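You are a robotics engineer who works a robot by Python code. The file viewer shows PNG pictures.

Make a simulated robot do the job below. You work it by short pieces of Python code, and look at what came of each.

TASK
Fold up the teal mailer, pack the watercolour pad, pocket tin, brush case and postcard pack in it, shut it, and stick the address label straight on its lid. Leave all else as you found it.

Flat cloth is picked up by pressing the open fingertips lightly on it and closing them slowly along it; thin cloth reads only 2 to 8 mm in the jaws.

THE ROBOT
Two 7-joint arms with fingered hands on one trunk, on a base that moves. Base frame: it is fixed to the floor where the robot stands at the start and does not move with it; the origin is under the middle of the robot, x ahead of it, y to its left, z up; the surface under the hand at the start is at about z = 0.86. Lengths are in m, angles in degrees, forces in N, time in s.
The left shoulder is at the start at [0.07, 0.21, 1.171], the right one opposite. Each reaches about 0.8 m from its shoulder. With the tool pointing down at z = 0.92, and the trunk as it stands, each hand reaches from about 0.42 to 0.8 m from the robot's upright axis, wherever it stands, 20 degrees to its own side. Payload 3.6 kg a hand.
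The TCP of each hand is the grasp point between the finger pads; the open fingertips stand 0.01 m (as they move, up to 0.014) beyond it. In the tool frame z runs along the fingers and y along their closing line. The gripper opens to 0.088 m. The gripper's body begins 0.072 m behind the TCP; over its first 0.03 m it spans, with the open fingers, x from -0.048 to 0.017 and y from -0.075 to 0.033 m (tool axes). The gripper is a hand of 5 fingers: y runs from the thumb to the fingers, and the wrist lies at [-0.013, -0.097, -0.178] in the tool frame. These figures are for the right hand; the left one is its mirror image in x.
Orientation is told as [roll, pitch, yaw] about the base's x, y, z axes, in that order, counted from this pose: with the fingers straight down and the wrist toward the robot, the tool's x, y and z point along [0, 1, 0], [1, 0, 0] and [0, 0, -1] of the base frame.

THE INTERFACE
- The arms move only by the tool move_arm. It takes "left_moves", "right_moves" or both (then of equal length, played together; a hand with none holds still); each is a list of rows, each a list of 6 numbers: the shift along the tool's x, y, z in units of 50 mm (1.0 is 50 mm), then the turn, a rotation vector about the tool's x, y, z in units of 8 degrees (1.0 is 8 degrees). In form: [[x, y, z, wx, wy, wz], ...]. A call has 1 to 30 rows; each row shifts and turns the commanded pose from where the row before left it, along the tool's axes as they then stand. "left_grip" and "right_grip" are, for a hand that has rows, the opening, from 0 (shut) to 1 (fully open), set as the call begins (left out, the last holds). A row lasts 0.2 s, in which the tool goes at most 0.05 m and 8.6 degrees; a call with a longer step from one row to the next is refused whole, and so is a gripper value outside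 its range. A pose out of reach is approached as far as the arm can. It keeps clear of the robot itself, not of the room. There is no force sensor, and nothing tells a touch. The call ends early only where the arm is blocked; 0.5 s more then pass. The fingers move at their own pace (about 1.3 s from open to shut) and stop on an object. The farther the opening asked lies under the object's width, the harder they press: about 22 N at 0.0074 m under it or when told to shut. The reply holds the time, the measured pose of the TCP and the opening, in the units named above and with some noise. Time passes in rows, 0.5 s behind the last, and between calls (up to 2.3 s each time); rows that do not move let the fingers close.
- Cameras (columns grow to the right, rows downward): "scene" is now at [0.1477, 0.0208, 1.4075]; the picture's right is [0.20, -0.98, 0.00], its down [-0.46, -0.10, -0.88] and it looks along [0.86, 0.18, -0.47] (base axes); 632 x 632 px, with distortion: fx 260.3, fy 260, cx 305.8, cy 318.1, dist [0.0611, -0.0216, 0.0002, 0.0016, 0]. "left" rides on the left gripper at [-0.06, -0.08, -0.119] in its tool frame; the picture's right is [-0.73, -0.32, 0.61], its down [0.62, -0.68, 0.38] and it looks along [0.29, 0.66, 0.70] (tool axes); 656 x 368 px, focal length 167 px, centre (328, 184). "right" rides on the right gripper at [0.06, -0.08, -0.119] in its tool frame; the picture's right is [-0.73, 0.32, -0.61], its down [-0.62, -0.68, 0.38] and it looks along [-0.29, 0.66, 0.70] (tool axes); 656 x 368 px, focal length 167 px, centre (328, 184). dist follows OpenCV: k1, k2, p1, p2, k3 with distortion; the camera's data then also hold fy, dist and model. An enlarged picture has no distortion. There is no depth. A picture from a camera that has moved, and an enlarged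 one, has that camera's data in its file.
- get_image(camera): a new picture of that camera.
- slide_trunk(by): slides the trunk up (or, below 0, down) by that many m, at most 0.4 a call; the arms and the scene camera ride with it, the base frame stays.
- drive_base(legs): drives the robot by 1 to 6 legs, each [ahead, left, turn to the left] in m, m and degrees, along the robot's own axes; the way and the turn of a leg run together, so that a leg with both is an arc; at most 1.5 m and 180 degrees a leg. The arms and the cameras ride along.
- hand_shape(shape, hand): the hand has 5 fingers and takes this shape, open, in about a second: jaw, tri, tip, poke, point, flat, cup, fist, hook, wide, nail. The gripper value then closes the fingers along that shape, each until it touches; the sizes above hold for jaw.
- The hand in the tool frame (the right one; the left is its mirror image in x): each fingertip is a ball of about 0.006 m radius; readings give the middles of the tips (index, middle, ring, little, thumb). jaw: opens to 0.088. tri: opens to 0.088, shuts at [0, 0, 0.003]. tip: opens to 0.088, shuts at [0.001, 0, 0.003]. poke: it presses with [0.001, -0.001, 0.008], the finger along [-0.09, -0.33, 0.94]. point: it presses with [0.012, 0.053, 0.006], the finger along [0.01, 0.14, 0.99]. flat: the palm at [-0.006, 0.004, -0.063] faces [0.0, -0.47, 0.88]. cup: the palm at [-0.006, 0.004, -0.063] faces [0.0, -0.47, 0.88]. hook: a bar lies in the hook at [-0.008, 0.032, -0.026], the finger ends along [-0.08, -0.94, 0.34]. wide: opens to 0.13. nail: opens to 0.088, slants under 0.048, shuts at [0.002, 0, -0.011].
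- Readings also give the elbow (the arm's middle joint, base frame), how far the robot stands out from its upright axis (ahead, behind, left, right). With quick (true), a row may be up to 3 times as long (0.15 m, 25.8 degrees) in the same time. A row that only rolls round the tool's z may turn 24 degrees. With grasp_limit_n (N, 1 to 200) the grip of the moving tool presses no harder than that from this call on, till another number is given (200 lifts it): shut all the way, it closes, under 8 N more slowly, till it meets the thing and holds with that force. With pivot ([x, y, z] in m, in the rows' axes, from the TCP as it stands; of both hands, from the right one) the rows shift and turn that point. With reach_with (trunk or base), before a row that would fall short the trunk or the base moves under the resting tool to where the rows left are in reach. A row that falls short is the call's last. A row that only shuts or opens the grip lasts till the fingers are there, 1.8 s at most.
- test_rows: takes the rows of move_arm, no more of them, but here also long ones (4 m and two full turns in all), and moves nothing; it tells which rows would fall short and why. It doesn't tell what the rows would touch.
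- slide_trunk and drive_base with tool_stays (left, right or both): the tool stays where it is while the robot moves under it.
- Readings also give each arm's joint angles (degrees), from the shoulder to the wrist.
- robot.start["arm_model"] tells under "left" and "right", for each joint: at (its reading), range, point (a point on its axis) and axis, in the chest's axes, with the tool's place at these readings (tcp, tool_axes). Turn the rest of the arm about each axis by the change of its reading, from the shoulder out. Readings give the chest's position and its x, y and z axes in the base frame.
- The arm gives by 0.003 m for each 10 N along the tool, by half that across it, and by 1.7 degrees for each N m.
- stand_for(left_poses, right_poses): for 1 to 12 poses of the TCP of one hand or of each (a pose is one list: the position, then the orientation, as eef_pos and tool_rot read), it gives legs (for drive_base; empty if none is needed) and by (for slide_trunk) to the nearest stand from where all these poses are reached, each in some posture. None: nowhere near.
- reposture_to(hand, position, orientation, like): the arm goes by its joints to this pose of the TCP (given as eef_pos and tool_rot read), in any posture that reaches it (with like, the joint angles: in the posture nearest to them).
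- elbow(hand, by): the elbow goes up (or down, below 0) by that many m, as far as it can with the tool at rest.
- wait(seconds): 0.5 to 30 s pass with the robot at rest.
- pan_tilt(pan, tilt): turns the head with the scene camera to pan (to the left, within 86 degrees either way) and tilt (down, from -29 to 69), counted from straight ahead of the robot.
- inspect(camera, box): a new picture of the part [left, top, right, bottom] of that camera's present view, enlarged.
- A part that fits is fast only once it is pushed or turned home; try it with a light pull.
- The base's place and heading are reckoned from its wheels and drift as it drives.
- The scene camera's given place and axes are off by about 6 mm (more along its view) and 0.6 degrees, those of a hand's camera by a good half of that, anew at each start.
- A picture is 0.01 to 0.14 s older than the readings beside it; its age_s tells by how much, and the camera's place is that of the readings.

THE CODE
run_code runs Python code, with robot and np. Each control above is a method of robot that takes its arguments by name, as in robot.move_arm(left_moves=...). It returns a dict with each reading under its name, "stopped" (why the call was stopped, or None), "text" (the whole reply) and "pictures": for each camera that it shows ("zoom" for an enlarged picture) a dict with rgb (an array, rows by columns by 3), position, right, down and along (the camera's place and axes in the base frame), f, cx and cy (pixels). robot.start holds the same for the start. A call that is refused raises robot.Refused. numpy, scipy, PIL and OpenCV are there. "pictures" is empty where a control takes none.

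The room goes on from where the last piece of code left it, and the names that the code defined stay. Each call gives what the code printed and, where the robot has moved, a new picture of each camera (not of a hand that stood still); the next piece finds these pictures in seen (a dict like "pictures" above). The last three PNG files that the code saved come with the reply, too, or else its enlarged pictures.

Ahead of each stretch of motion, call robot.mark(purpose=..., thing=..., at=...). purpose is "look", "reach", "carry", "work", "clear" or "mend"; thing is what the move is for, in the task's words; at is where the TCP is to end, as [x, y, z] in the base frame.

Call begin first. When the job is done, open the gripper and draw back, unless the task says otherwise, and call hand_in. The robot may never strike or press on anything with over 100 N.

Request:
begin()

```text
The code runs in /workdir/runs/start0.
time_s: 0.0
left_eef_pos: [0.4224, 0.3813, 1.1064]
left_tool_rot: [-0.1, 0.0, 0.1]
left_width: 0.0878
left_shape: jaw
left_fingertips: [[-0.0051, 0.0488, 0.0021], [0.0089, 0.0493, 0.0024], [0.0224, 0.0496, 0.0002], [0.0366, 0.0483, -0.0157], [0.0003, -0.0497, 0.0014]]
left_joint angles: [-37.2, 86.4, 62.8, 124.1, 82.7, -81.0, 31.3]
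left_elbow: [0.0865, 0.5182, 1.169]
right_eef_pos: [0.5512, -0.0736, 1.0814]
right_tool_rot: [-0.1, 0.1, 0.0]
right_width: 0.0875
right_shape: jaw
right_fingertips: [[0.0048, 0.0478, 0.0025], [-0.009, 0.0499, 0.0033], [-0.023, 0.0492, 0.0006], [-0.0366, 0.0489, -0.0158], [0.0001, -0.0504, 0.0016]]
right_joint angles: [105.2, 33.5, -92.5, 105.0, 68.4, -80.9, 73.7]
right_elbow: [0.3346, -0.3531, 1.2428]
trunk travel left (down, up): [-0.707, 0.233]
robot x, y, heading: [0.0051, -0.0026, -0.0]
stands out: [0.615, 0.267, 0.584, 0.415]
chest position: [0.0037, 0.0004, 1.1721]
chest axes: [[1.0, 0.0, -0.0024], [0.0, 1.0, -0.001], [0.0024, 0.001, 1.0]]
head pan, tilt: [11.5, 28.1]
at 0 s; pictures: scene, right, left
```

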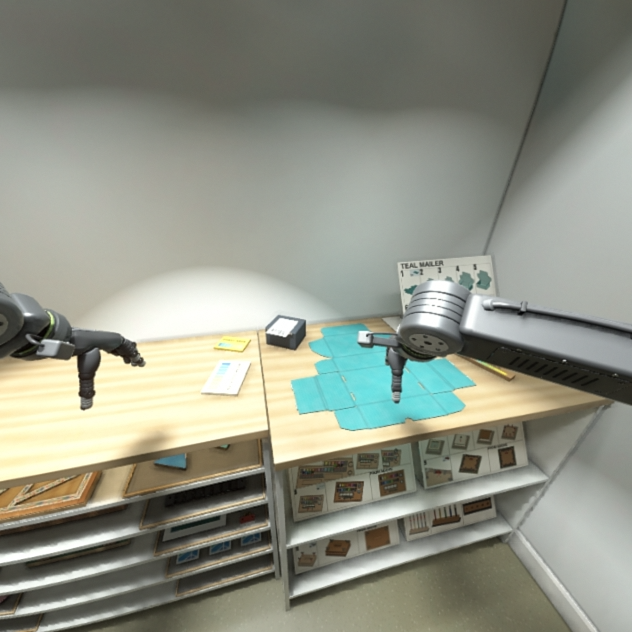

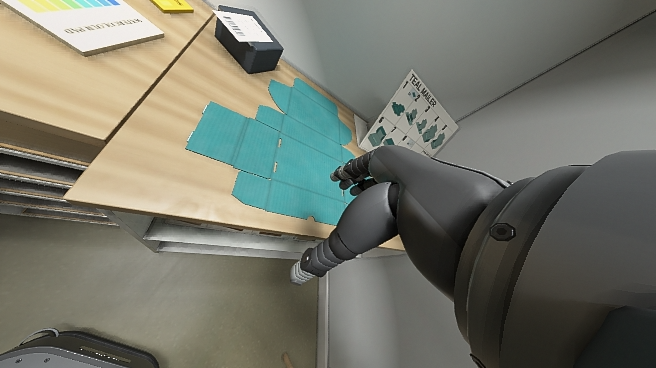

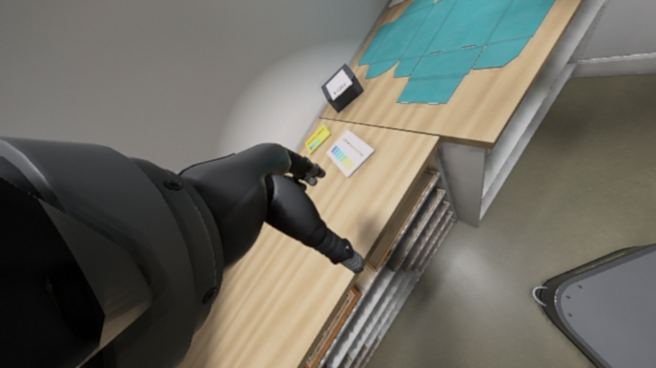

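```python
import json
print(robot.start.keys())
print(robot.start['arm_model'])
from PIL import Image
def save(p,name):
    Image.fromarray(np.asarray(p['rgb']).astype(np.uint8)).save(name)
r=robot.inspect(camera='scene',box=[280,290,500,450]); save(r['pictures']['zoom'],'a.png'); print({k:v for k,v in r['pictures']['zoom'].items() if k!='rgb'}, r['pictures']['zoom']['rgb'].shape)
r=robot.inspect(camera='right',box=[350,60,470,170]); save(r['pictures']['zoom'],'b.png')
r=robot.inspect(camera='right',box=[170,60,370,240]); save(r['pictures']['zoom'],'c.png')
print({k:v for k,v in robot.start['pictures']['scene'].items() if k!='rgb'})
```

```text
dict_keys(['stopped', 'text', 'time_s', 'left_eef_pos', 'left_tool_rot', 'left_width', 'left_shape', 'left_fingertips', 'left_joint angles', 'left_elbow', 'right_eef_pos', 'right_tool_rot', 'right_width', 'right_shape', 'right_fingertips', 'right_joint angles', 'right_elbow', 'trunk travel left (down, up)', 'robot x, y, heading', 'stands out', 'chest position', 'chest axes', 'head pan, tilt', 'pictures', 'arm_model'])
{'left': {'at': [-37.19, 86.4, 62.79, 124.08, 82.67, -81.04, 31.27], 'range': [[-66.0, 170.0], [-23.0, 147.0], [-147.0, 147.0], [2.0, 144.0], [-164.0, 164.0], [-81.0, 81.0], [-172.0, 172.0]], 'point': [[0.0672, 0.1411, 0.0005], [0.0672, 0.2091, 0.0005], [0.0638, 0.3009, -0.004], [0.0818, 0.5169, -0.0019], [0.167, 0.494, 0.0399], [0.3188, 0.3923, 0.1164], [0.352, 0.3924, 0.0726]], 'axis': [[0.0, -1.0, -0.001], [0.7981, 0.0006, -0.6026], [0.0379, -0.9981, 0.0491], [0.4348, -0.0278, -0.9001], [-0.7664, 0.5134, -0.3861], [-0.4136, -0.8542, -0.315], [-0.6049, -0.0008, 0.7963]], 'slides': [False, False, False, False, False, False, False], 'tcp': [0.4163, 0.3799, -0.0611], 'tool_axes': [[0.0002, 1.0, 0.0012], [1.0, -0.0002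, 0.0038], [0.0038, 0.0012, -1.0]]}, 'right': {'at': [105.19, 33.49, -92.54, 105.01, 68.36, -80.93, 73.67], 'range': [[-66.0, 170.0], [-23.0, 147.0], [-147.0, 147.0], [2.0, 144.0], [-164.0, 164.0], [-81.0, 81.0], [-172.0, 172.0]], 'point': [[0.0672, -0.1436, 0.0002], [0.0672, -0.2115, 0.0001], [0.1413, -0.2623, 0.0203], [0.3298, -0.3566, 0.0706], [0.386, -0.2775, 0.0816], [0.4487, -0.0899, 0.0902], [0.4819, -0.0898, 0.0464]], 'axis': [[0.0, -1.0, -0.001], [0.2644, 0.001, -0.9644], [0.8043, -0.552, 0.2199], [-0.2406, 0.0359, 0.97], [0.3164, 0.9476, 0.0434], [0.7643, -0.2818, 0.5801], [0.6048, 0.0009, -0.7964]], 'slides': [False, False, False, False, False, False, False], 'tcp': [0.5462, -0.0771, -0.0873], 'tool_axes': [[0.0, 1.0, 0.0012], [1.0, 0.0, 0.0038], [0.0038, 0.0012, -1.0]]}}
{'position': array([0.1477, 0.0208, 1.4075]), 'right': array([ 2.001e-01, -9.798e-01,  6.000e-04]), 'down': array([-0.4635, -0.0952, -0.881 ]), 'along': array([ 0.8632,  0.176 , -0.4732]), 'f': 767.4, 'cx': 75.9, 'cy': 165.5, 'age_s': 0.033} (632, 632, 3)
{'position': array([0.1477, 0.0208, 1.4075]), 'right': array([ 2.001e-01, -9.798e-01,  6.000e-04]), 'down': array([-0.4635, -0.0952, -0.881 ]), 'along': array([ 0.8632,  0.176 , -0.4732]), 'f': 260.3, 'cx': 305.8, 'cy': 318.1, 'fy': 260.0, 'dist': array([ 0.0611, -0.0216,  0.0002,  0.0016,  0.    ]), 'model': 'radial', 'age_s': 0.033}
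at 0 s; pictures: a.png, b.png, c.png
```

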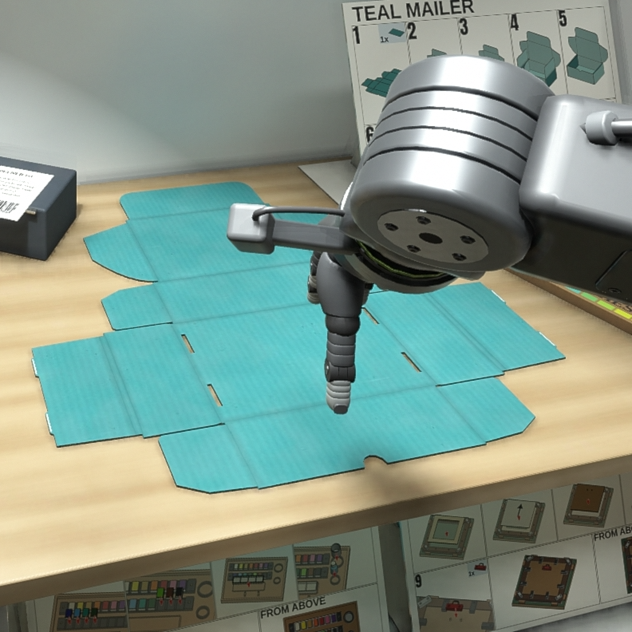

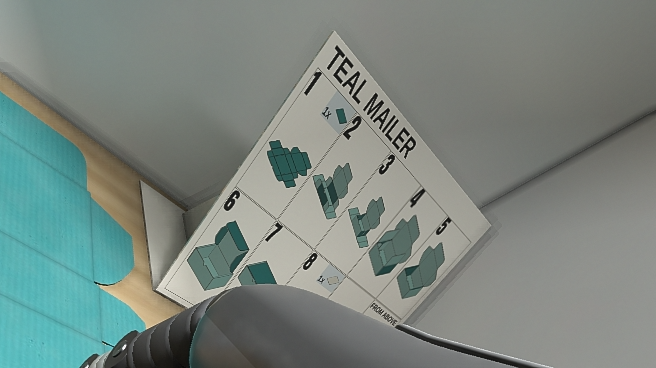

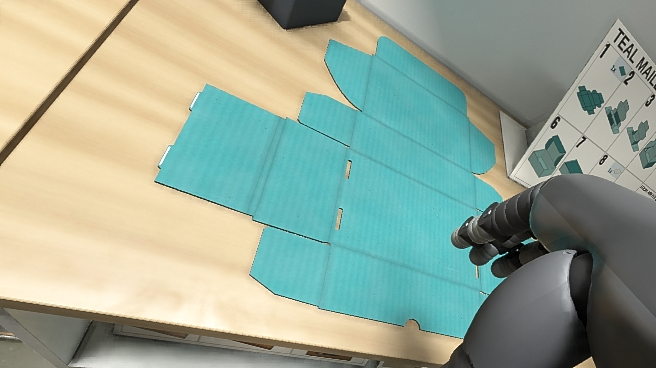

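```python
r=robot.inspect(camera='scene',box=[392,248,502,358]); save(r['pictures']['zoom'],'a.png')
r=robot.inspect(camera='scene',box=[190,300,320,430]); save(r['pictures']['zoom'],'b.png')
r=robot.inspect(camera='right',box=[355,85,465,165]); save(r['pictures']['zoom'],'c.png')
```

```text
at 0 s; pictures: a.png, b.png, c.png
```

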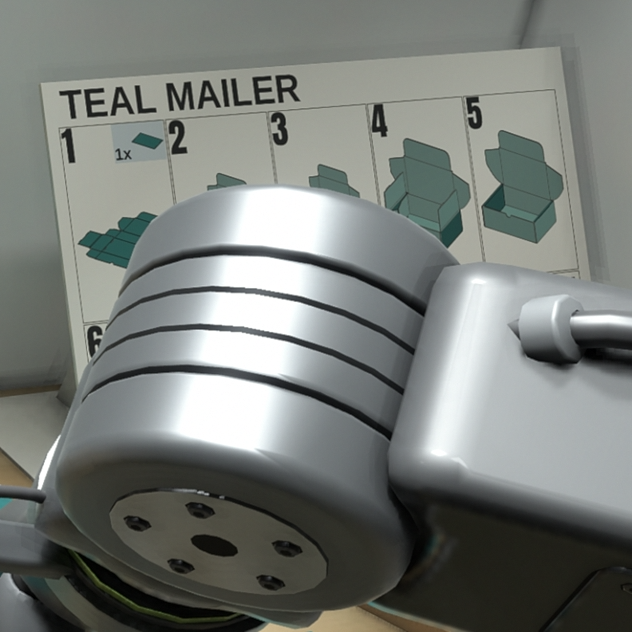

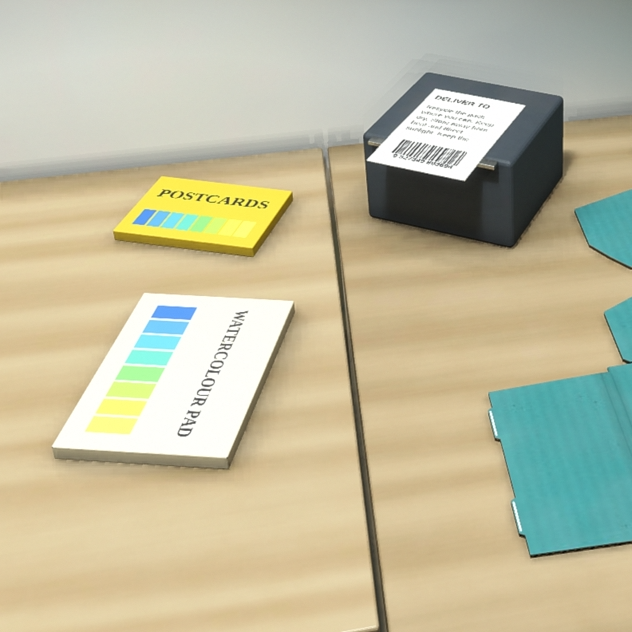

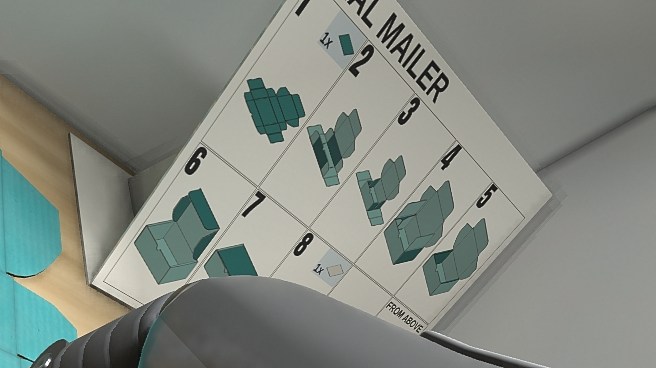

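```python
import cv2
from scipy.spatial.transform import Rotation as Rot
np.set_printoptions(precision=4,suppress=True,linewidth=160)
def cam(p):
    R=np.array([p['right'],p['down'],p['along']],float)
    U,S,Vt=np.linalg.svd(R); R=U@Vt
    K=np.array([[p['f'],0,p['cx']],[0,p.get('fy',p['f']),p['cy']],[0,0,1.]])
    d=np.array(p['dist'],float) if p.get('dist') is not None else np.zeros(5)
    return np.array(p['position'],float),R,K,d
def proj(p,X):
    c,R,K,d=cam(p); X=np.atleast_2d(np.array(X,float))
    Y=(X-c)@R.T
    x=Y[:,0]/Y[:,2]; y=Y[:,1]/Y[:,2]; r2=x*x+y*y
    k=1+d[0]*r2+d[1]*r2**2+d[4]*r2**3
    xd=x*k+2*d[2]*x*y+d[3]*(r2+2*x*x); yd=y*k+d[2]*(r2+2*y*y)+2*d[3]*x*y
    uv=np.stack([K[0,0]*xd+K[0,2],K[1,1]*yd+K[1,2]],1)
    uv[Y[:,2]<=0.005]=-1e4
    return uv
def ray(p,uv):
    c,R,K,d=cam(p)
    n=cv2.undistortPoints(np.array(uv,float).reshape(-1,1,2),K,d).reshape(-1,2)
    D=np.c_[n,np.ones(len(n))]@R
    return c,D/np.linalg.norm(D,axis=1)[:,None]
def onz(p,uv,z):
    c,D=ray(p,uv); t=(z-c[2])/D[:,2]
    return c+D*t[:,None]
def tri(obs):
    A=np.zeros((3,3));b=np.zeros(3);L=[]
    for p,uv in obs:
        c,D=ray(p,uv);D=D[0];M=np.eye(3)-np.outer(D,D);A+=M;b+=M@c;L.append((M,c))
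    X=np.linalg.solve(A,b)
    return X,[round(float(np.linalg.norm(M@(X-c))),4) for M,c in L]
def topdown(p,z,x0,x1,y0,y1,res=0.001,grid=0.05):
    xs=np.arange(x1,x0,-res); ys=np.arange(y1,y0,-res)
    Xg,Yg=np.meshgrid(xs,ys,indexing='ij')
    uv=proj(p,np.c_[Xg.ravel(),Yg.ravel(),np.full(Xg.size,z)]).astype(np.float32)
    im=cv2.remap(np.ascontiguousarray(p['rgb']).astype(np.uint8),uv[:,0].reshape(Xg.shape),uv[:,1].reshape(Xg.shape),cv2.INTER_CUBIC)
    if grid:
        for x in np.arange(np.ceil(x0/grid)*grid,x1,grid):
            r=int(round((x1-x)/res)); cv2.line(im,(0,r),(8,r),(255,0,0),1); cv2.putText(im,'%.2f'%x,(10,r+4),0,0.35,(255,0,0),1)
            for y in np.arange(np.ceil(y0/grid)*grid,y1,grid):
                c=int(round((y1-y)/res)); cv2.circle(im,(c,r),1,(255,0,0),-1)
        for y in np.arange(np.ceil(y0/grid)*grid,y1,grid):
            c=int(round((y1-y)/res)); cv2.putText(im,'%.2f'%y,(c-15,12),0,0.35,(255,0,0),1)
    return im
def sv(im,name): Image.fromarray(im).save(name)
def zoom(c,box): return robot.inspect(camera=c,box=[int(b) for b in box])['pictures']['zoom']
S0=zoom('scene',[280,290,500,450]); R0=zoom('right',[170,60,370,240]); L0=zoom('left',[340,0,570,120])
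save(L0,'a.png')
sv(topdown(S0,0.86,0.45,1.15,-0.45,0.35),'b.png')
sv(topdown(R0,0.86,0.45,1.15,-0.45,0.35),'c.png')
for nm,a,b in [('tabpanel near corner',(57,446),(155,181)),('tabpanel far corner',(33,348),(206,85)),('notch',(375,457),(413,321)),('slot near',(216,395),(340,218)),('slot far',(188,343),(349,169))]:
    print(nm,tri([(S0,a),(R0,b)]))
```

```text
tabpanel near corner (array([0.6412, 0.1368, 0.8345]), [0.0035, 0.0035])
tabpanel far corner (array([0.7757, 0.1964, 0.8277]), [0.0016, 0.0016])
notch (array([ 0.6619, -0.146 ,  0.869 ]), [0.0056, 0.0056])
slot near (array([ 0.7496, -0.0095,  0.8236]), [0.0056, 0.0056])
slot far (array([0.8578, 0.0265, 0.7924]), [0.0047, 0.0047])
at 0 s; pictures: a.png, b.png, c.png
```

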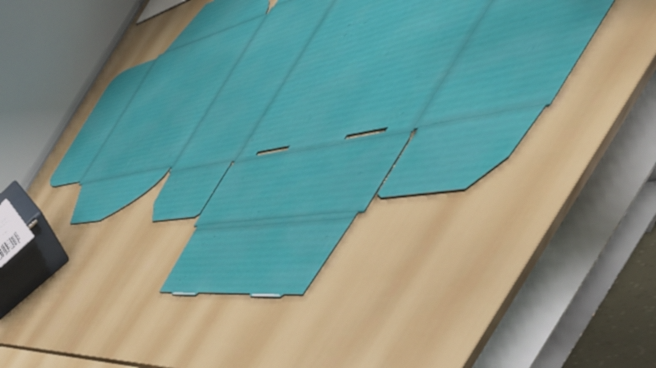

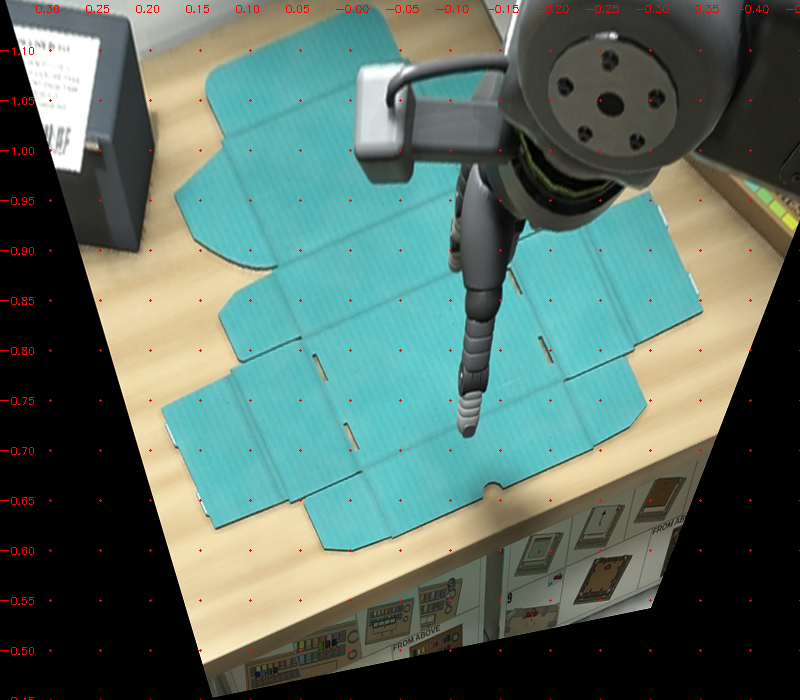

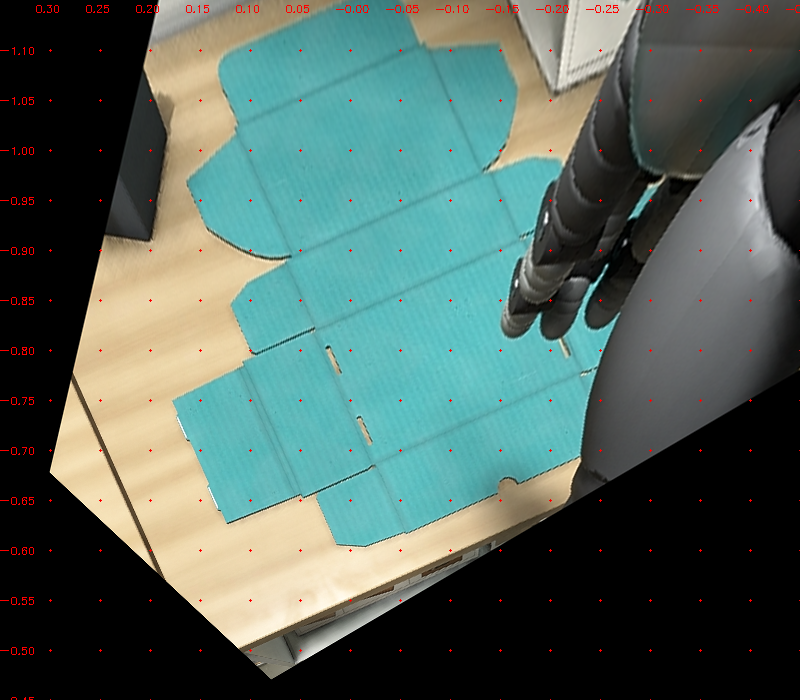

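```python
P0=robot.start['pictures']
sv(topdown(P0['scene'],0.86,0.1,1.5,-0.9,0.9,res=0.002,grid=0.1),'a.png')
sv(topdown(P0['scene'],0.0,0.0,1.6,-1.2,0.9,res=0.0025,grid=0.1),'b.png')
im=np.vstack([topdown(P0['right'],0.0,-0.4,1.2,-1.2,0.9,res=0.004,grid=0.2),topdown(P0['left'],0.0,-0.4,1.2,-1.2,0.9,res=0.004,grid=0.2)])
sv(im,'c.png')
```

```text
at 0 s; pictures: a.png, b.png, c.png
```

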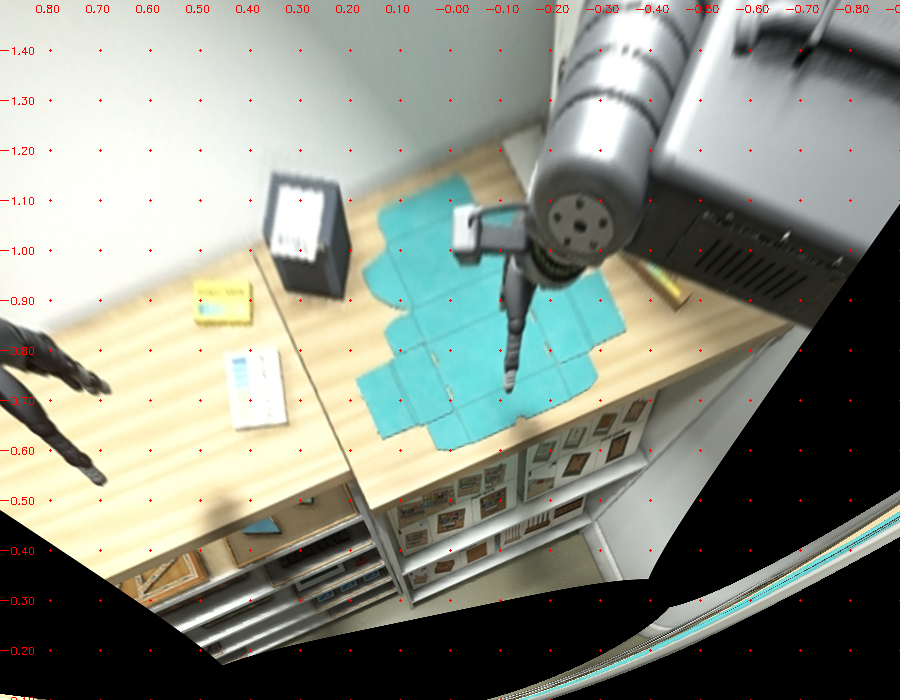

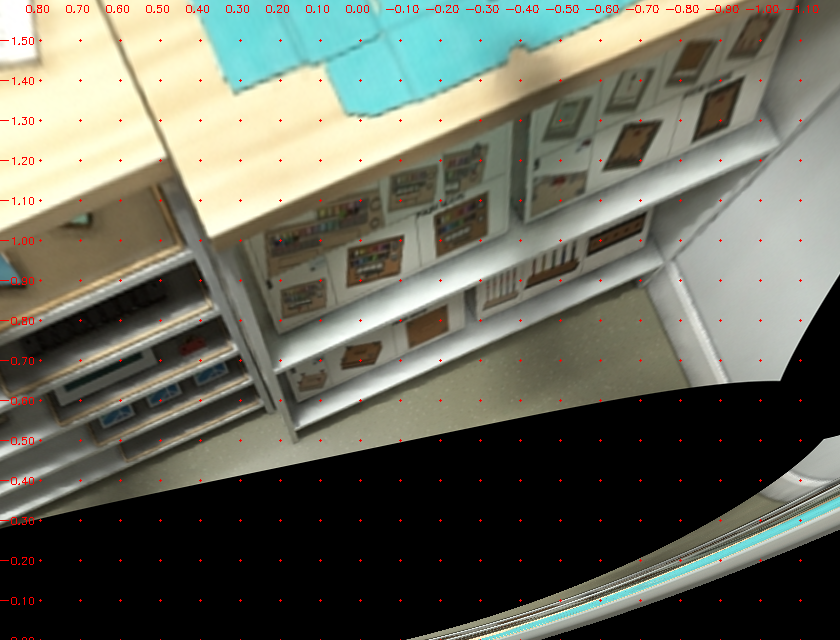

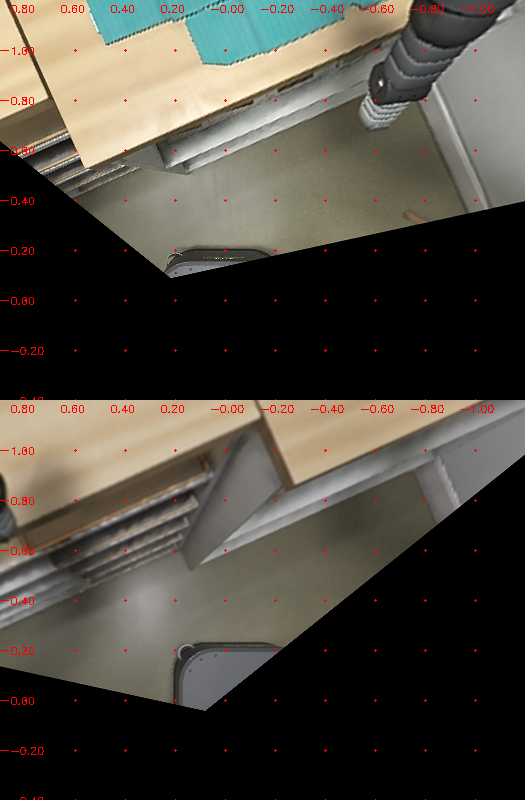

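```python
AM=robot.start['arm_model']
R0t=np.array([[0,1,0],[1,0,0],[0,0,-1.]]).T   # columns tool axes
def rpy2R(rpy): return Rot.from_euler('xyz',rpy,degrees=True).as_matrix()@R0t
def R2rpy(R): return Rot.from_matrix(R@R0t.T).as_euler('xyz',degrees=True)
def fk(h,q,full=False):
    m=AM[h]; R=np.eye(3); t=np.zeros(3); pts=[];axs=[]
    for i in range(7):
        a=np.array(m['axis'][i]); a/=np.linalg.norm(a); p=np.array(m['point'][i])
        pts.append(R@p+t); axs.append(R@a)
        Ri=Rot.from_rotvec(a*np.radians(q[i]-m['at'][i])).as_matrix()
        t=R@(p-Ri@p)+t; R=R@Ri
    P=R@np.array(m['tcp'])+t; T=R@np.array(m['tool_axes']).T
    return (P,T,np.array(pts),np.array(axs)) if full else (P,T)
def ik(h,P,T,q0,iters=80,margin=3):
    rg=np.array(AM[h]['range']); q=np.array(q0,float)
    for it in range(iters):
        p,t,pts,axs=fk(h,q,True)
        e=np.r_[P-p,0.2*Rot.from_matrix(T@t.T).as_rotvec()]
        if np.linalg.norm(e)<2e-4: break
        J=np.vstack([np.cross(axs,p-pts).T,0.2*axs.T])
        w=np.ones(7)
        for k in range(3):
            Jw=J*w; dq=np.degrees(w*(Jw.T@np.linalg.solve(Jw@Jw.T+1e-4*np.eye(6),e)))
            s=min(1,20/max(1e-9,np.abs(dq).max())); qn=q+dq*s
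            bad=((qn<rg[:,0]+margin)&(dq<0))|((qn>rg[:,1]-margin)&(dq>0))
            if not (bad&(w>0)).any(): break
            w[bad]=0
        q=np.clip(qn,rg[:,0]+margin,rg[:,1]-margin)
    return q,np.linalg.norm(e)
for h in ('left','right'):
    p,t,pts,axs=fk(h,AM[h]['at'],True)
    print(h,np.linalg.norm(pts[3]-pts[1]),np.linalg.norm(pts[5]-pts[3]),t.T@(pts[5]-p),t.T@axs[6])
print(robot.start['text'][:300])
```

```text
left 0.3081554153345354 0.29272692052491517 [ 0.0126 -0.0968 -0.1779] [ 0.     -0.6019 -0.7986]
right 0.3081931537201954 0.2926606567340407 [-0.0126 -0.0968 -0.1779] [-0.0001  0.6018  0.7987]
time_s: 0.0
left_eef_pos: [0.4224, 0.3813, 1.1064]
left_tool_rot: [-0.1, 0.0, 0.1]
left_width: 0.0878
left_shape: jaw
left_fingertips: [[-0.0051, 0.0488, 0.0021], [0.0089, 0.0493, 0.0024], [0.0224, 0.0496, 0.0002], [0.0366, 0.0483, -0.0157], [0.0003, -0.0497, 0.0014]]
left_joint angles: [-37.2, 86.4
at 0 s; pictures: none, as the robot has not moved
```

```python
robot.mark(purpose='reach',thing='teal mailer',at=[0.85,-0.14,1.08])
th=np.radians(24.2); U=np.array([np.cos(th),np.sin(th)]); V=np.array([-np.sin(th),np.cos(th)])
tgt=0.16*U-0.40*V; d=tgt-np.array([0.0051,-0.0026])
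c,s=np.cos(th/2),np.sin(th/2); al=np.array([c*d[0]+s*d[1],-s*d[0]+c*d[1]])/(s/(th/2))
print(tgt,al)
r=robot.drive_base(legs=[[float(al[0]),float(al[1]),24.2]]); print(r['text'])
r=robot.pan_tilt(pan=0,tilt=45); print(r['text'])
```

```text
[ 0.3099 -0.2993] [ 0.2376 -0.3566]
time_s: 6.9
left_eef_pos: [0.5095, 0.2387, 1.108]
left_tool_rot: [0.0, 0.1, 22.0]
left_width: 0.0878
left_shape: jaw
left_fingertips: [[-0.0051, 0.0488, 0.0021], [0.0089, 0.0493, 0.0024], [0.0224, 0.0496, 0.0002], [0.0366, 0.0483, -0.0157], [0.0003, -0.0497, 0.0014]]
left_joint angles: [-37.2, 86.4, 62.8, 124.0, 82.8, -81.1, 31.2]
left_elbow: [0.1461, 0.2417, 1.1681]
right_eef_pos: [0.8012, -0.1369, 1.082]
right_tool_rot: [0.0, 0.1, 22.1]
right_width: 0.0875
right_shape: jaw
right_fingertips: [[0.0048, 0.0478, 0.0025], [-0.009, 0.0499, 0.0033], [-0.023, 0.0492, 0.0006], [-0.0366, 0.0489, -0.0158], [0.0001, -0.0504, 0.0016]]
right_joint angles: [105.2, 33.4, -92.5, 104.9, 68.4, -81.0, 73.6]
right_elbow: [0.7036, -0.4788, 1.2434]
trunk travel left (down, up): [-0.707, 0.233]
robot x, y, heading: [0.2629, -0.272, 22.0]
stands out: [0.615, 0.267, 0.584, 0.414]
chest position: [0.2643, -0.2711, 1.1714]
chest axes: [[0.9274, 0.3742, -0.0023], [-0.3742, 0.9274, -0.0011], [0.0018, 0.0019, 1.0]]
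head pan, tilt: [11.5, 28.1]
stopped in leg 1: the robot was blocked (the scanner: something stands in the base's way); the commanded pose is now the measured one
time_s: 8.1
left_eef_pos: [0.5095, 0.2387, 1.108]
left_tool_rot: [0.0, 0.1, 22.0]
left_width: 0.0878
left_shape: jaw
left_fingertips: [[-0.0051, 0.0488, 0.0021], [0.0089, 0.0493, 0.0024], [0.0224, 0.0496, 0.0002], [0.0366, 0.0483, -0.0157], [0.0003, -0.0497, 0.0014]]
left_joint angles: [-37.2, 86.4, 62.8, 124.0, 82.8, -81.1, 31.2]
left_elbow: [0.1461, 0.2417, 1.1681]
right_eef_pos: [0.8013, -0.1369, 1.082]
right_tool_rot: [0.0, 0.1, 22.1]
right_width: 0.0875
right_shape: jaw
right_fingertips: [[0.0048, 0.0478, 0.0025], [-0.009, 0.0499, 0.0033], [-0.023, 0.0492, 0.0006], [-0.0366, 0.0489, -0.0158], [0.0001, -0.0504, 0.0016]]
right_joint angles: [105.2, 33.4, -92.5, 104.9, 68.4, -81.0, 73.6]
right_elbow: [0.7036, -0.4788, 1.2434]
trunk travel left (down, up): [-0.707, 0.233]
robot x, y, heading: [0.2629, -0.272, 22.0]
stands out: [0.615, 0.267, 0.584, 0.414]
chest position: [0.2644, -0.2711, 1.1714]
chest axes: [[0.9274, 0.3742, -0.0023], [-0.3742, 0.9274, -0.0011], [0.0018, 0.0019, 1.0]]
head pan, tilt: [0.0, 44.9]
at 8 s; pictures: scene, right, left
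```

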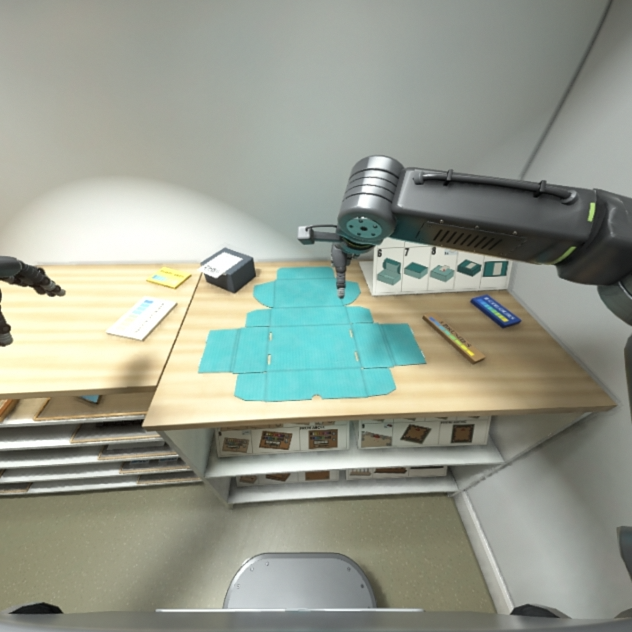

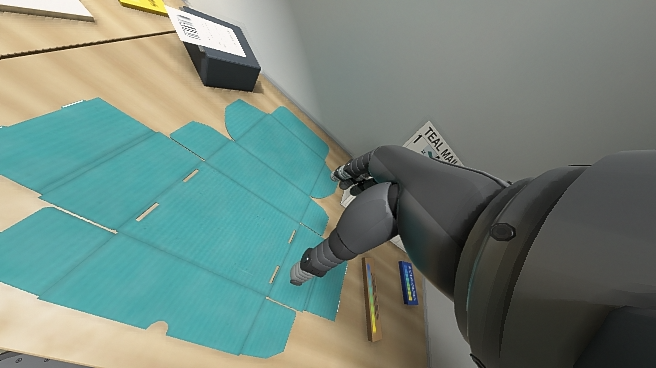

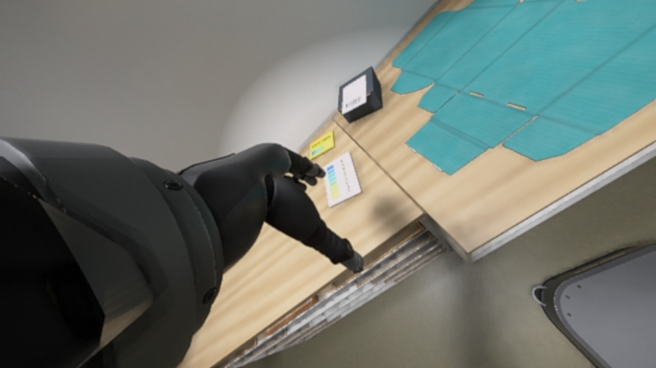

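```python
P1=dict(seen)
S1=zoom('scene',[190,220,440,470]); save(S1,'a.png')
C1=zoom('scene',[365,200,515,350]); save(C1,'b.png')
im=cv2.resize(np.ascontiguousarray(P0['right']['rgb'][250:368,180:400]).astype(np.uint8),None,fx=4,fy=4,interpolation=cv2.INTER_CUBIC); sv(im,'c.png')
```

```text
at 8 s; pictures: a.png, b.png, c.png
```

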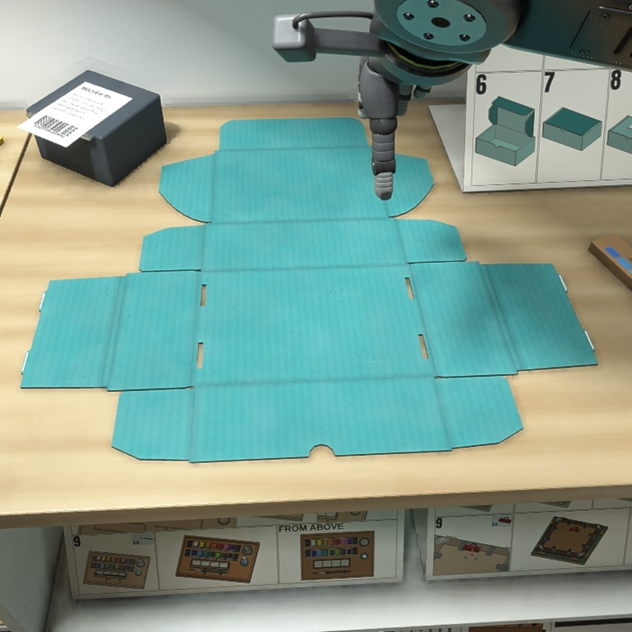

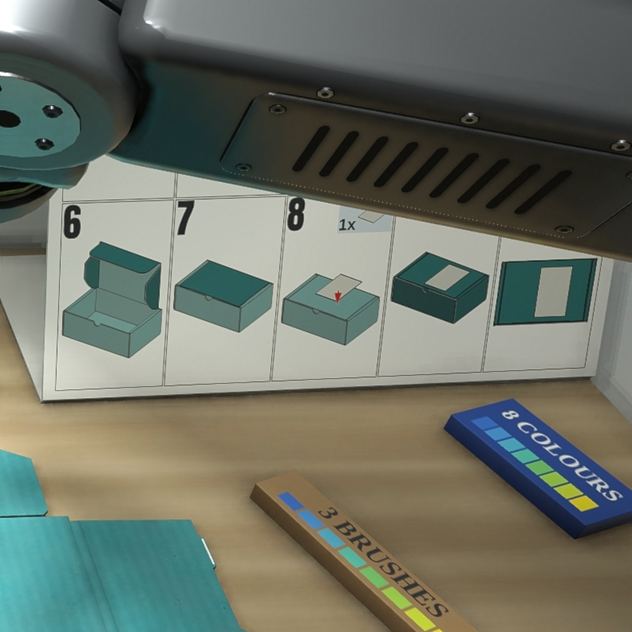

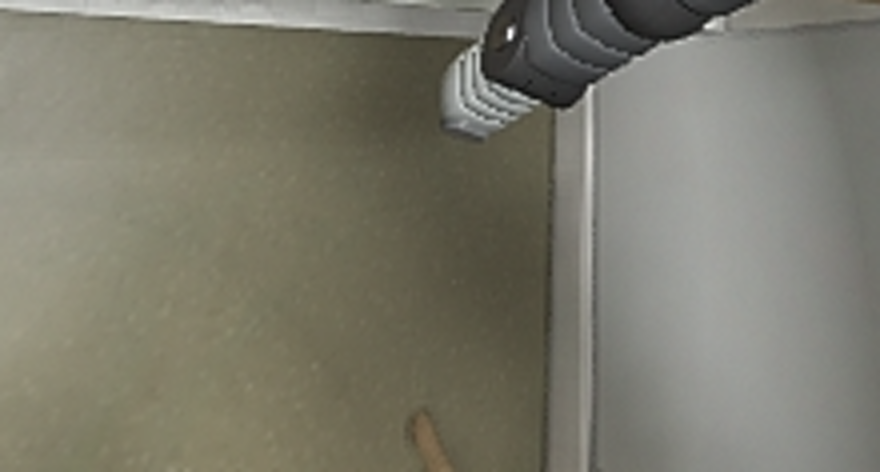

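```python
robot.mark(purpose='look',thing='room beside the table',at=[0.80,-0.137,1.08])
r=robot.pan_tilt(pan=-80,tilt=45); P2=robot.get_image(camera='scene')['pictures']['scene']
```

```text
at 10 s; pictures: scene
```

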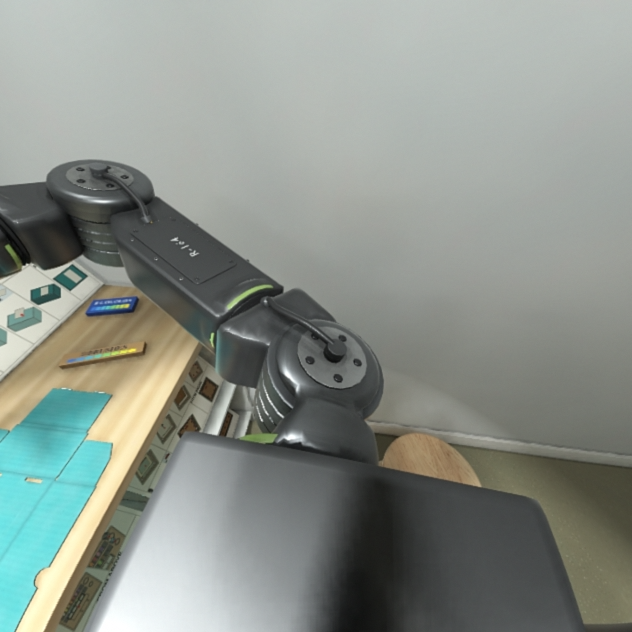

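```python
robot.mark(purpose='look',thing='teal mailer',at=[0.80,-0.137,1.08])
r=robot.pan_tilt(pan=-3,tilt=48)
S1=zoom('scene',[170,215,420,465])
R1=robot.get_image(camera='right')['pictures']['right']
L1=zoom('left',[370,0,656,200])
def topdownT(p,z,u0,u1,v0,v1,res=0.001,grid=0.05):
    us=np.arange(u1,u0,-res); vs=np.arange(v1,v0,-res)
    Ug,Vg=np.meshgrid(us,vs,indexing='ij')
    XY=Ug.ravel()[:,None]*U+Vg.ravel()[:,None]*V
    uv=proj(p,np.c_[XY,np.full(Ug.size,z)]).astype(np.float32)
    im=cv2.remap(np.ascontiguousarray(p['rgb']).astype(np.uint8),uv[:,0].reshape(Ug.shape),uv[:,1].reshape(Ug.shape),cv2.INTER_CUBIC)
    if grid:
        for x in np.arange(np.ceil(u0/grid)*grid,u1,grid):
            r=int(round((u1-x)/res)); cv2.putText(im,'%.2f'%x,(2,r+4),0,0.35,(255,0,0),1)
            for y in np.arange(np.ceil(v0/grid)*grid,v1,grid):
                c=int(round((v1-y)/res)); cv2.circle(im,(c,r),1,(255,0,0),-1)
        for y in np.arange(np.ceil(v0/grid)*grid,v1,grid):
            c=int(round((v1-y)/res)); cv2.putText(im,'%.2f'%y,(c-15,12),0,0.35,(255,0,0),1)
    return im
for p,n in ((S1,'a'),(R1,'b'),(L1,'c')): sv(topdownT(p,0.86,0.45,1.12,-0.75,-0.05,res=0.0008),n+'.png')
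```

```text
at 12 s; pictures: scene, a.png, b.png, c.png
```

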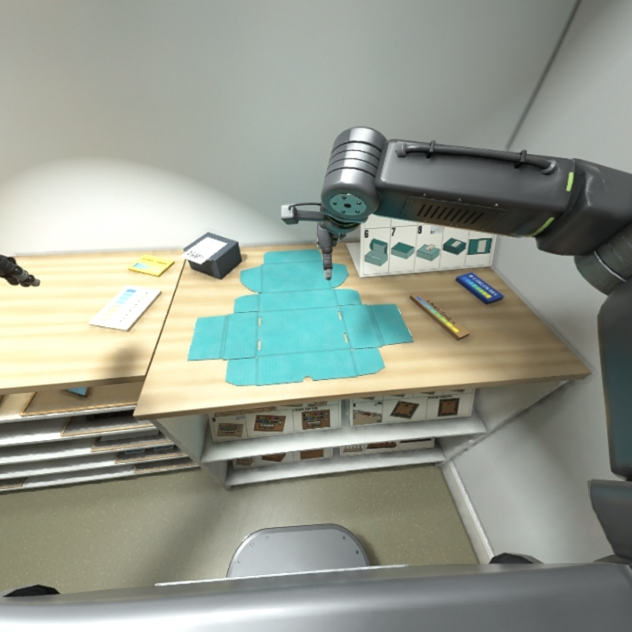

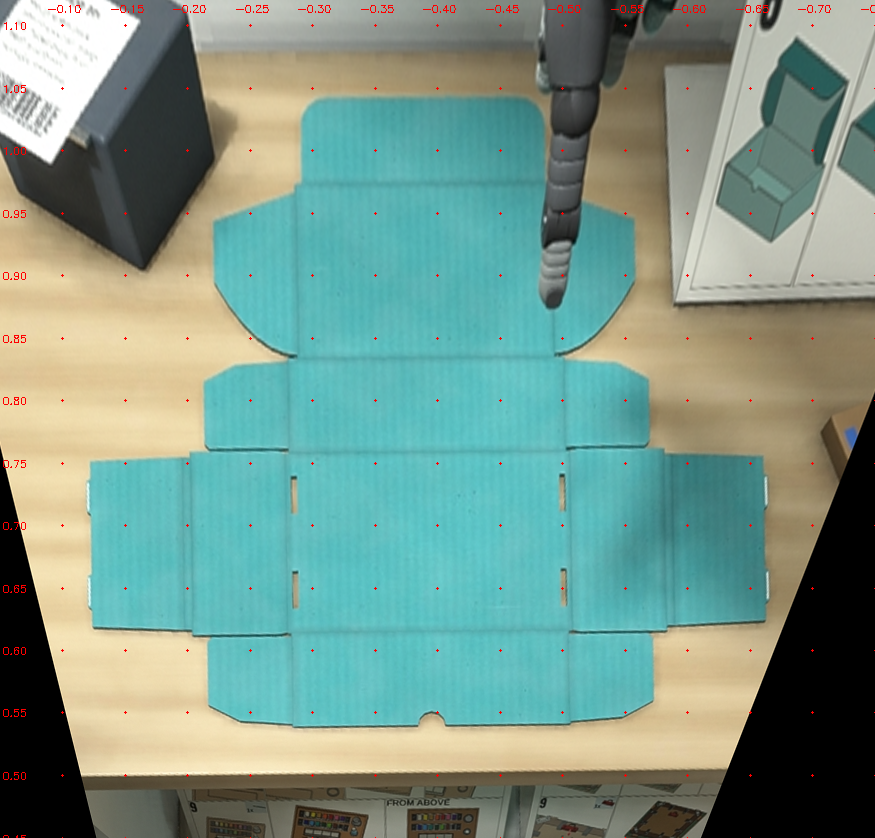

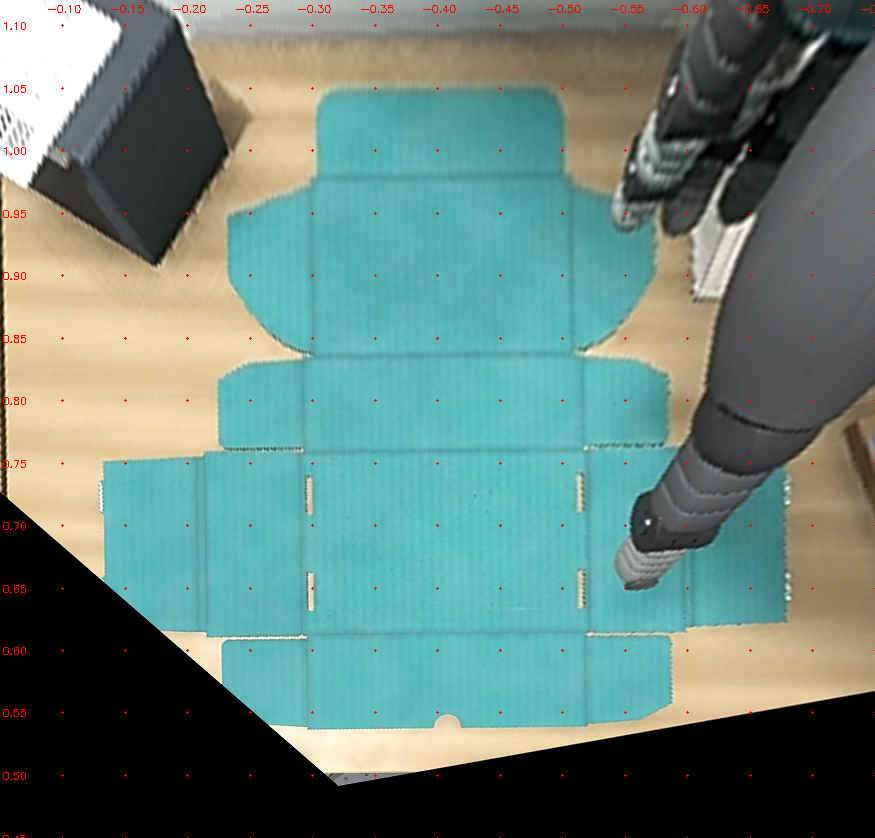

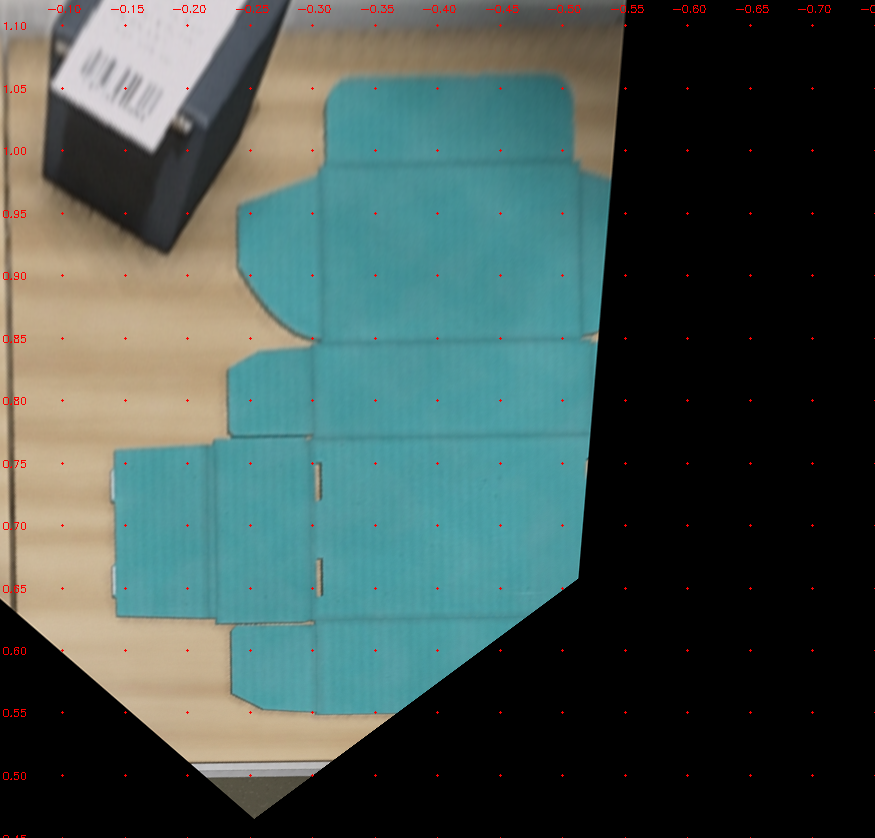

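```python
save(zoom('scene',[180,310,280,410]),'a.png')
save(zoom('right',[20,190,220,345]),'b.png')
save(zoom('left',[400,100,560,190]),'c.png')
```

```text
at 12 s; pictures: a.png, b.png, c.png
```

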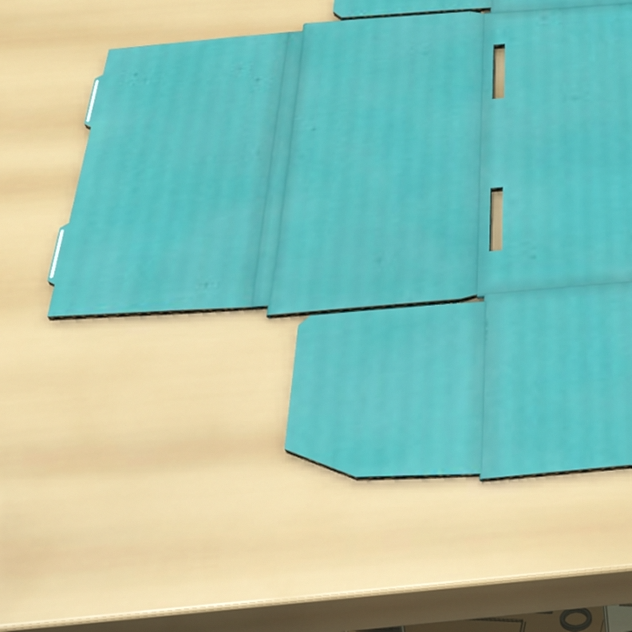

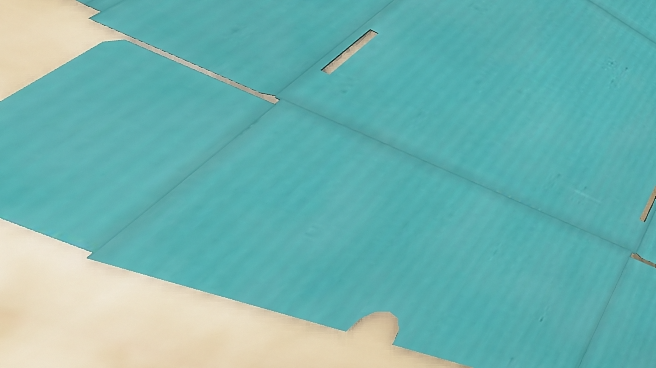

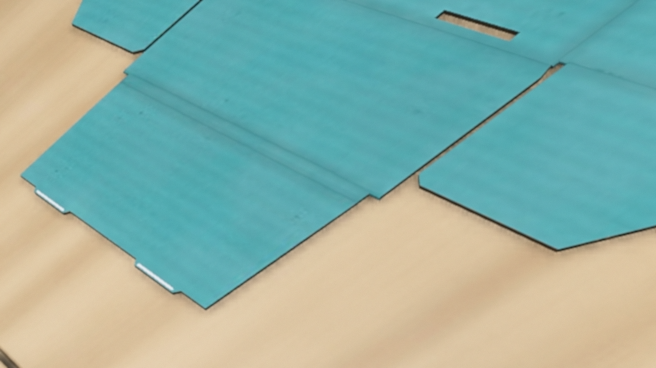

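```python
def state(r):
    global ST
    ST={k:r[k] for k in r if k not in('text','pictures')}
    return ST
state(r)
def pose(h,st=None):
    st=st or ST
    return np.array(st[h+'_eef_pos'],float),rpy2R(st[h+'_tool_rot'])
def tips(h,st=None):
    st=st or ST
    p,R=pose(h,st); return p+np.array(st[h+'_fingertips'])@R.T
def draw(p,X,rad=0.006,col=(255,0,0),im=None):
    im=np.ascontiguousarray(p['rgb']).astype(np.uint8).copy() if im is None else im
    c,R,K,d=cam(p)
    for x,uv in zip(np.atleast_2d(X),proj(p,X)):
        if uv[0]<-5e3: continue
        rr=rad*K[0,0]/((x-c)@R[2])
        cv2.circle(im,(int(uv[0]*16),int(uv[1]*16)),max(16,int(rr*16)),col,1,cv2.LINE_AA,4)
    return im
a=zoom('right',[270,150,430,300]); sv(draw(a,tips('right')),'a.png')
b=zoom('left',[270,140,400,290]); sv(draw(b,tips('left')),'b.png')
c=zoom('scene',[290,205,370,285]); sv(draw(c,tips('right')),'c.png')
print(a['rgb'].shape,a['f'],b['f'],c['f'])
```

```text
(368, 656, 3) 409.3 409.3 2066.8
at 12 s; pictures: a.png, b.png, c.png
```

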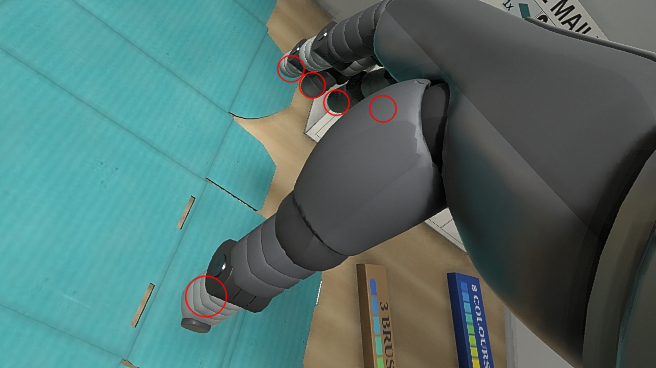

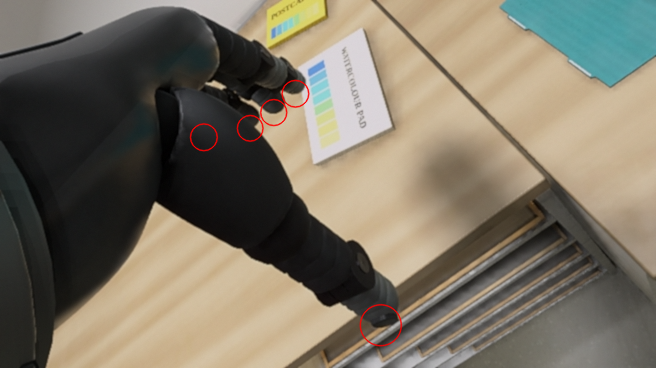

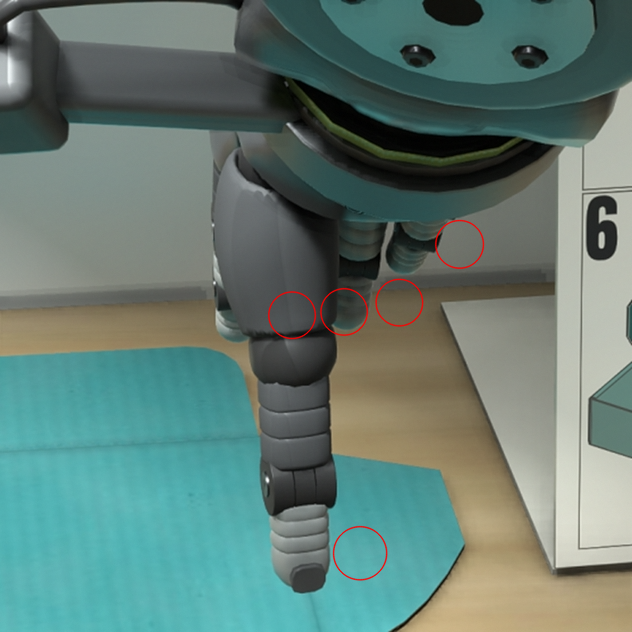

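```python
def crop_tip(p,X,half=40,scale=4):
    uv=proj(p,X)[0]; u0,v0=int(uv[0])-half,int(uv[1])-half
    M=np.array([[scale,0,-u0*scale+(scale-1)/2],[0,scale,-v0*scale+(scale-1)/2]],float)
    im=cv2.warpAffine(np.ascontiguousarray(p['rgb']).astype(np.uint8),M,(2*half*scale,2*half*scale),flags=cv2.INTER_CUBIC)
    im=(255*(im/255.)**0.6).astype(np.uint8)
    cv2.putText(im,'%d,%d'%(u0,v0),(2,12),0,0.45,(255,0,0),1)
    return im
ZR1=zoom('right',[275,245,335,295]); ZR2=zoom('right',[320,150,385,205])
ZL1=zoom('left',[325,235,385,290]); ZL2=zoom('left',[285,150,345,200])
g=lambda p:(255*(np.asarray(p['rgb'])/255.)**0.6).astype(np.uint8)
ims=[draw(p,tips(h),im=g(p).copy()) for p,h in((ZR1,'right'),(ZR2,'right'),(ZL1,'left'),(ZL2,'left'))]
sv(np.vstack([np.hstack(ims[:2]),np.hstack(ims[2:])]),'a.png')
for p,h in((ZR1,'right'),(ZR2,'right'),(ZL1,'left'),(ZL2,'left')): print(p['f'],proj(p,tips(h)).round(0).tolist())
```

```text
1227.9 [[547.0, -494.0], [611.0, -445.0], [684.0, -392.0], [823.0, -374.0], [292.0, 189.0]]
1116.3 [[209.0, 186.0], [267.0, 231.0], [334.0, 279.0], [460.0, 296.0], [-22.0, 807.0]]
1116.3 [[104.0, -381.0], [45.0, -330.0], [-19.0, -287.0], [-146.0, -262.0], [337.0, 250.0]]
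1227.9 [[376.0, 206.0], [311.0, 263.0], [240.0, 310.0], [101.0, 337.0], [632.0, 901.0]]
at 12 s; pictures: a.png
```

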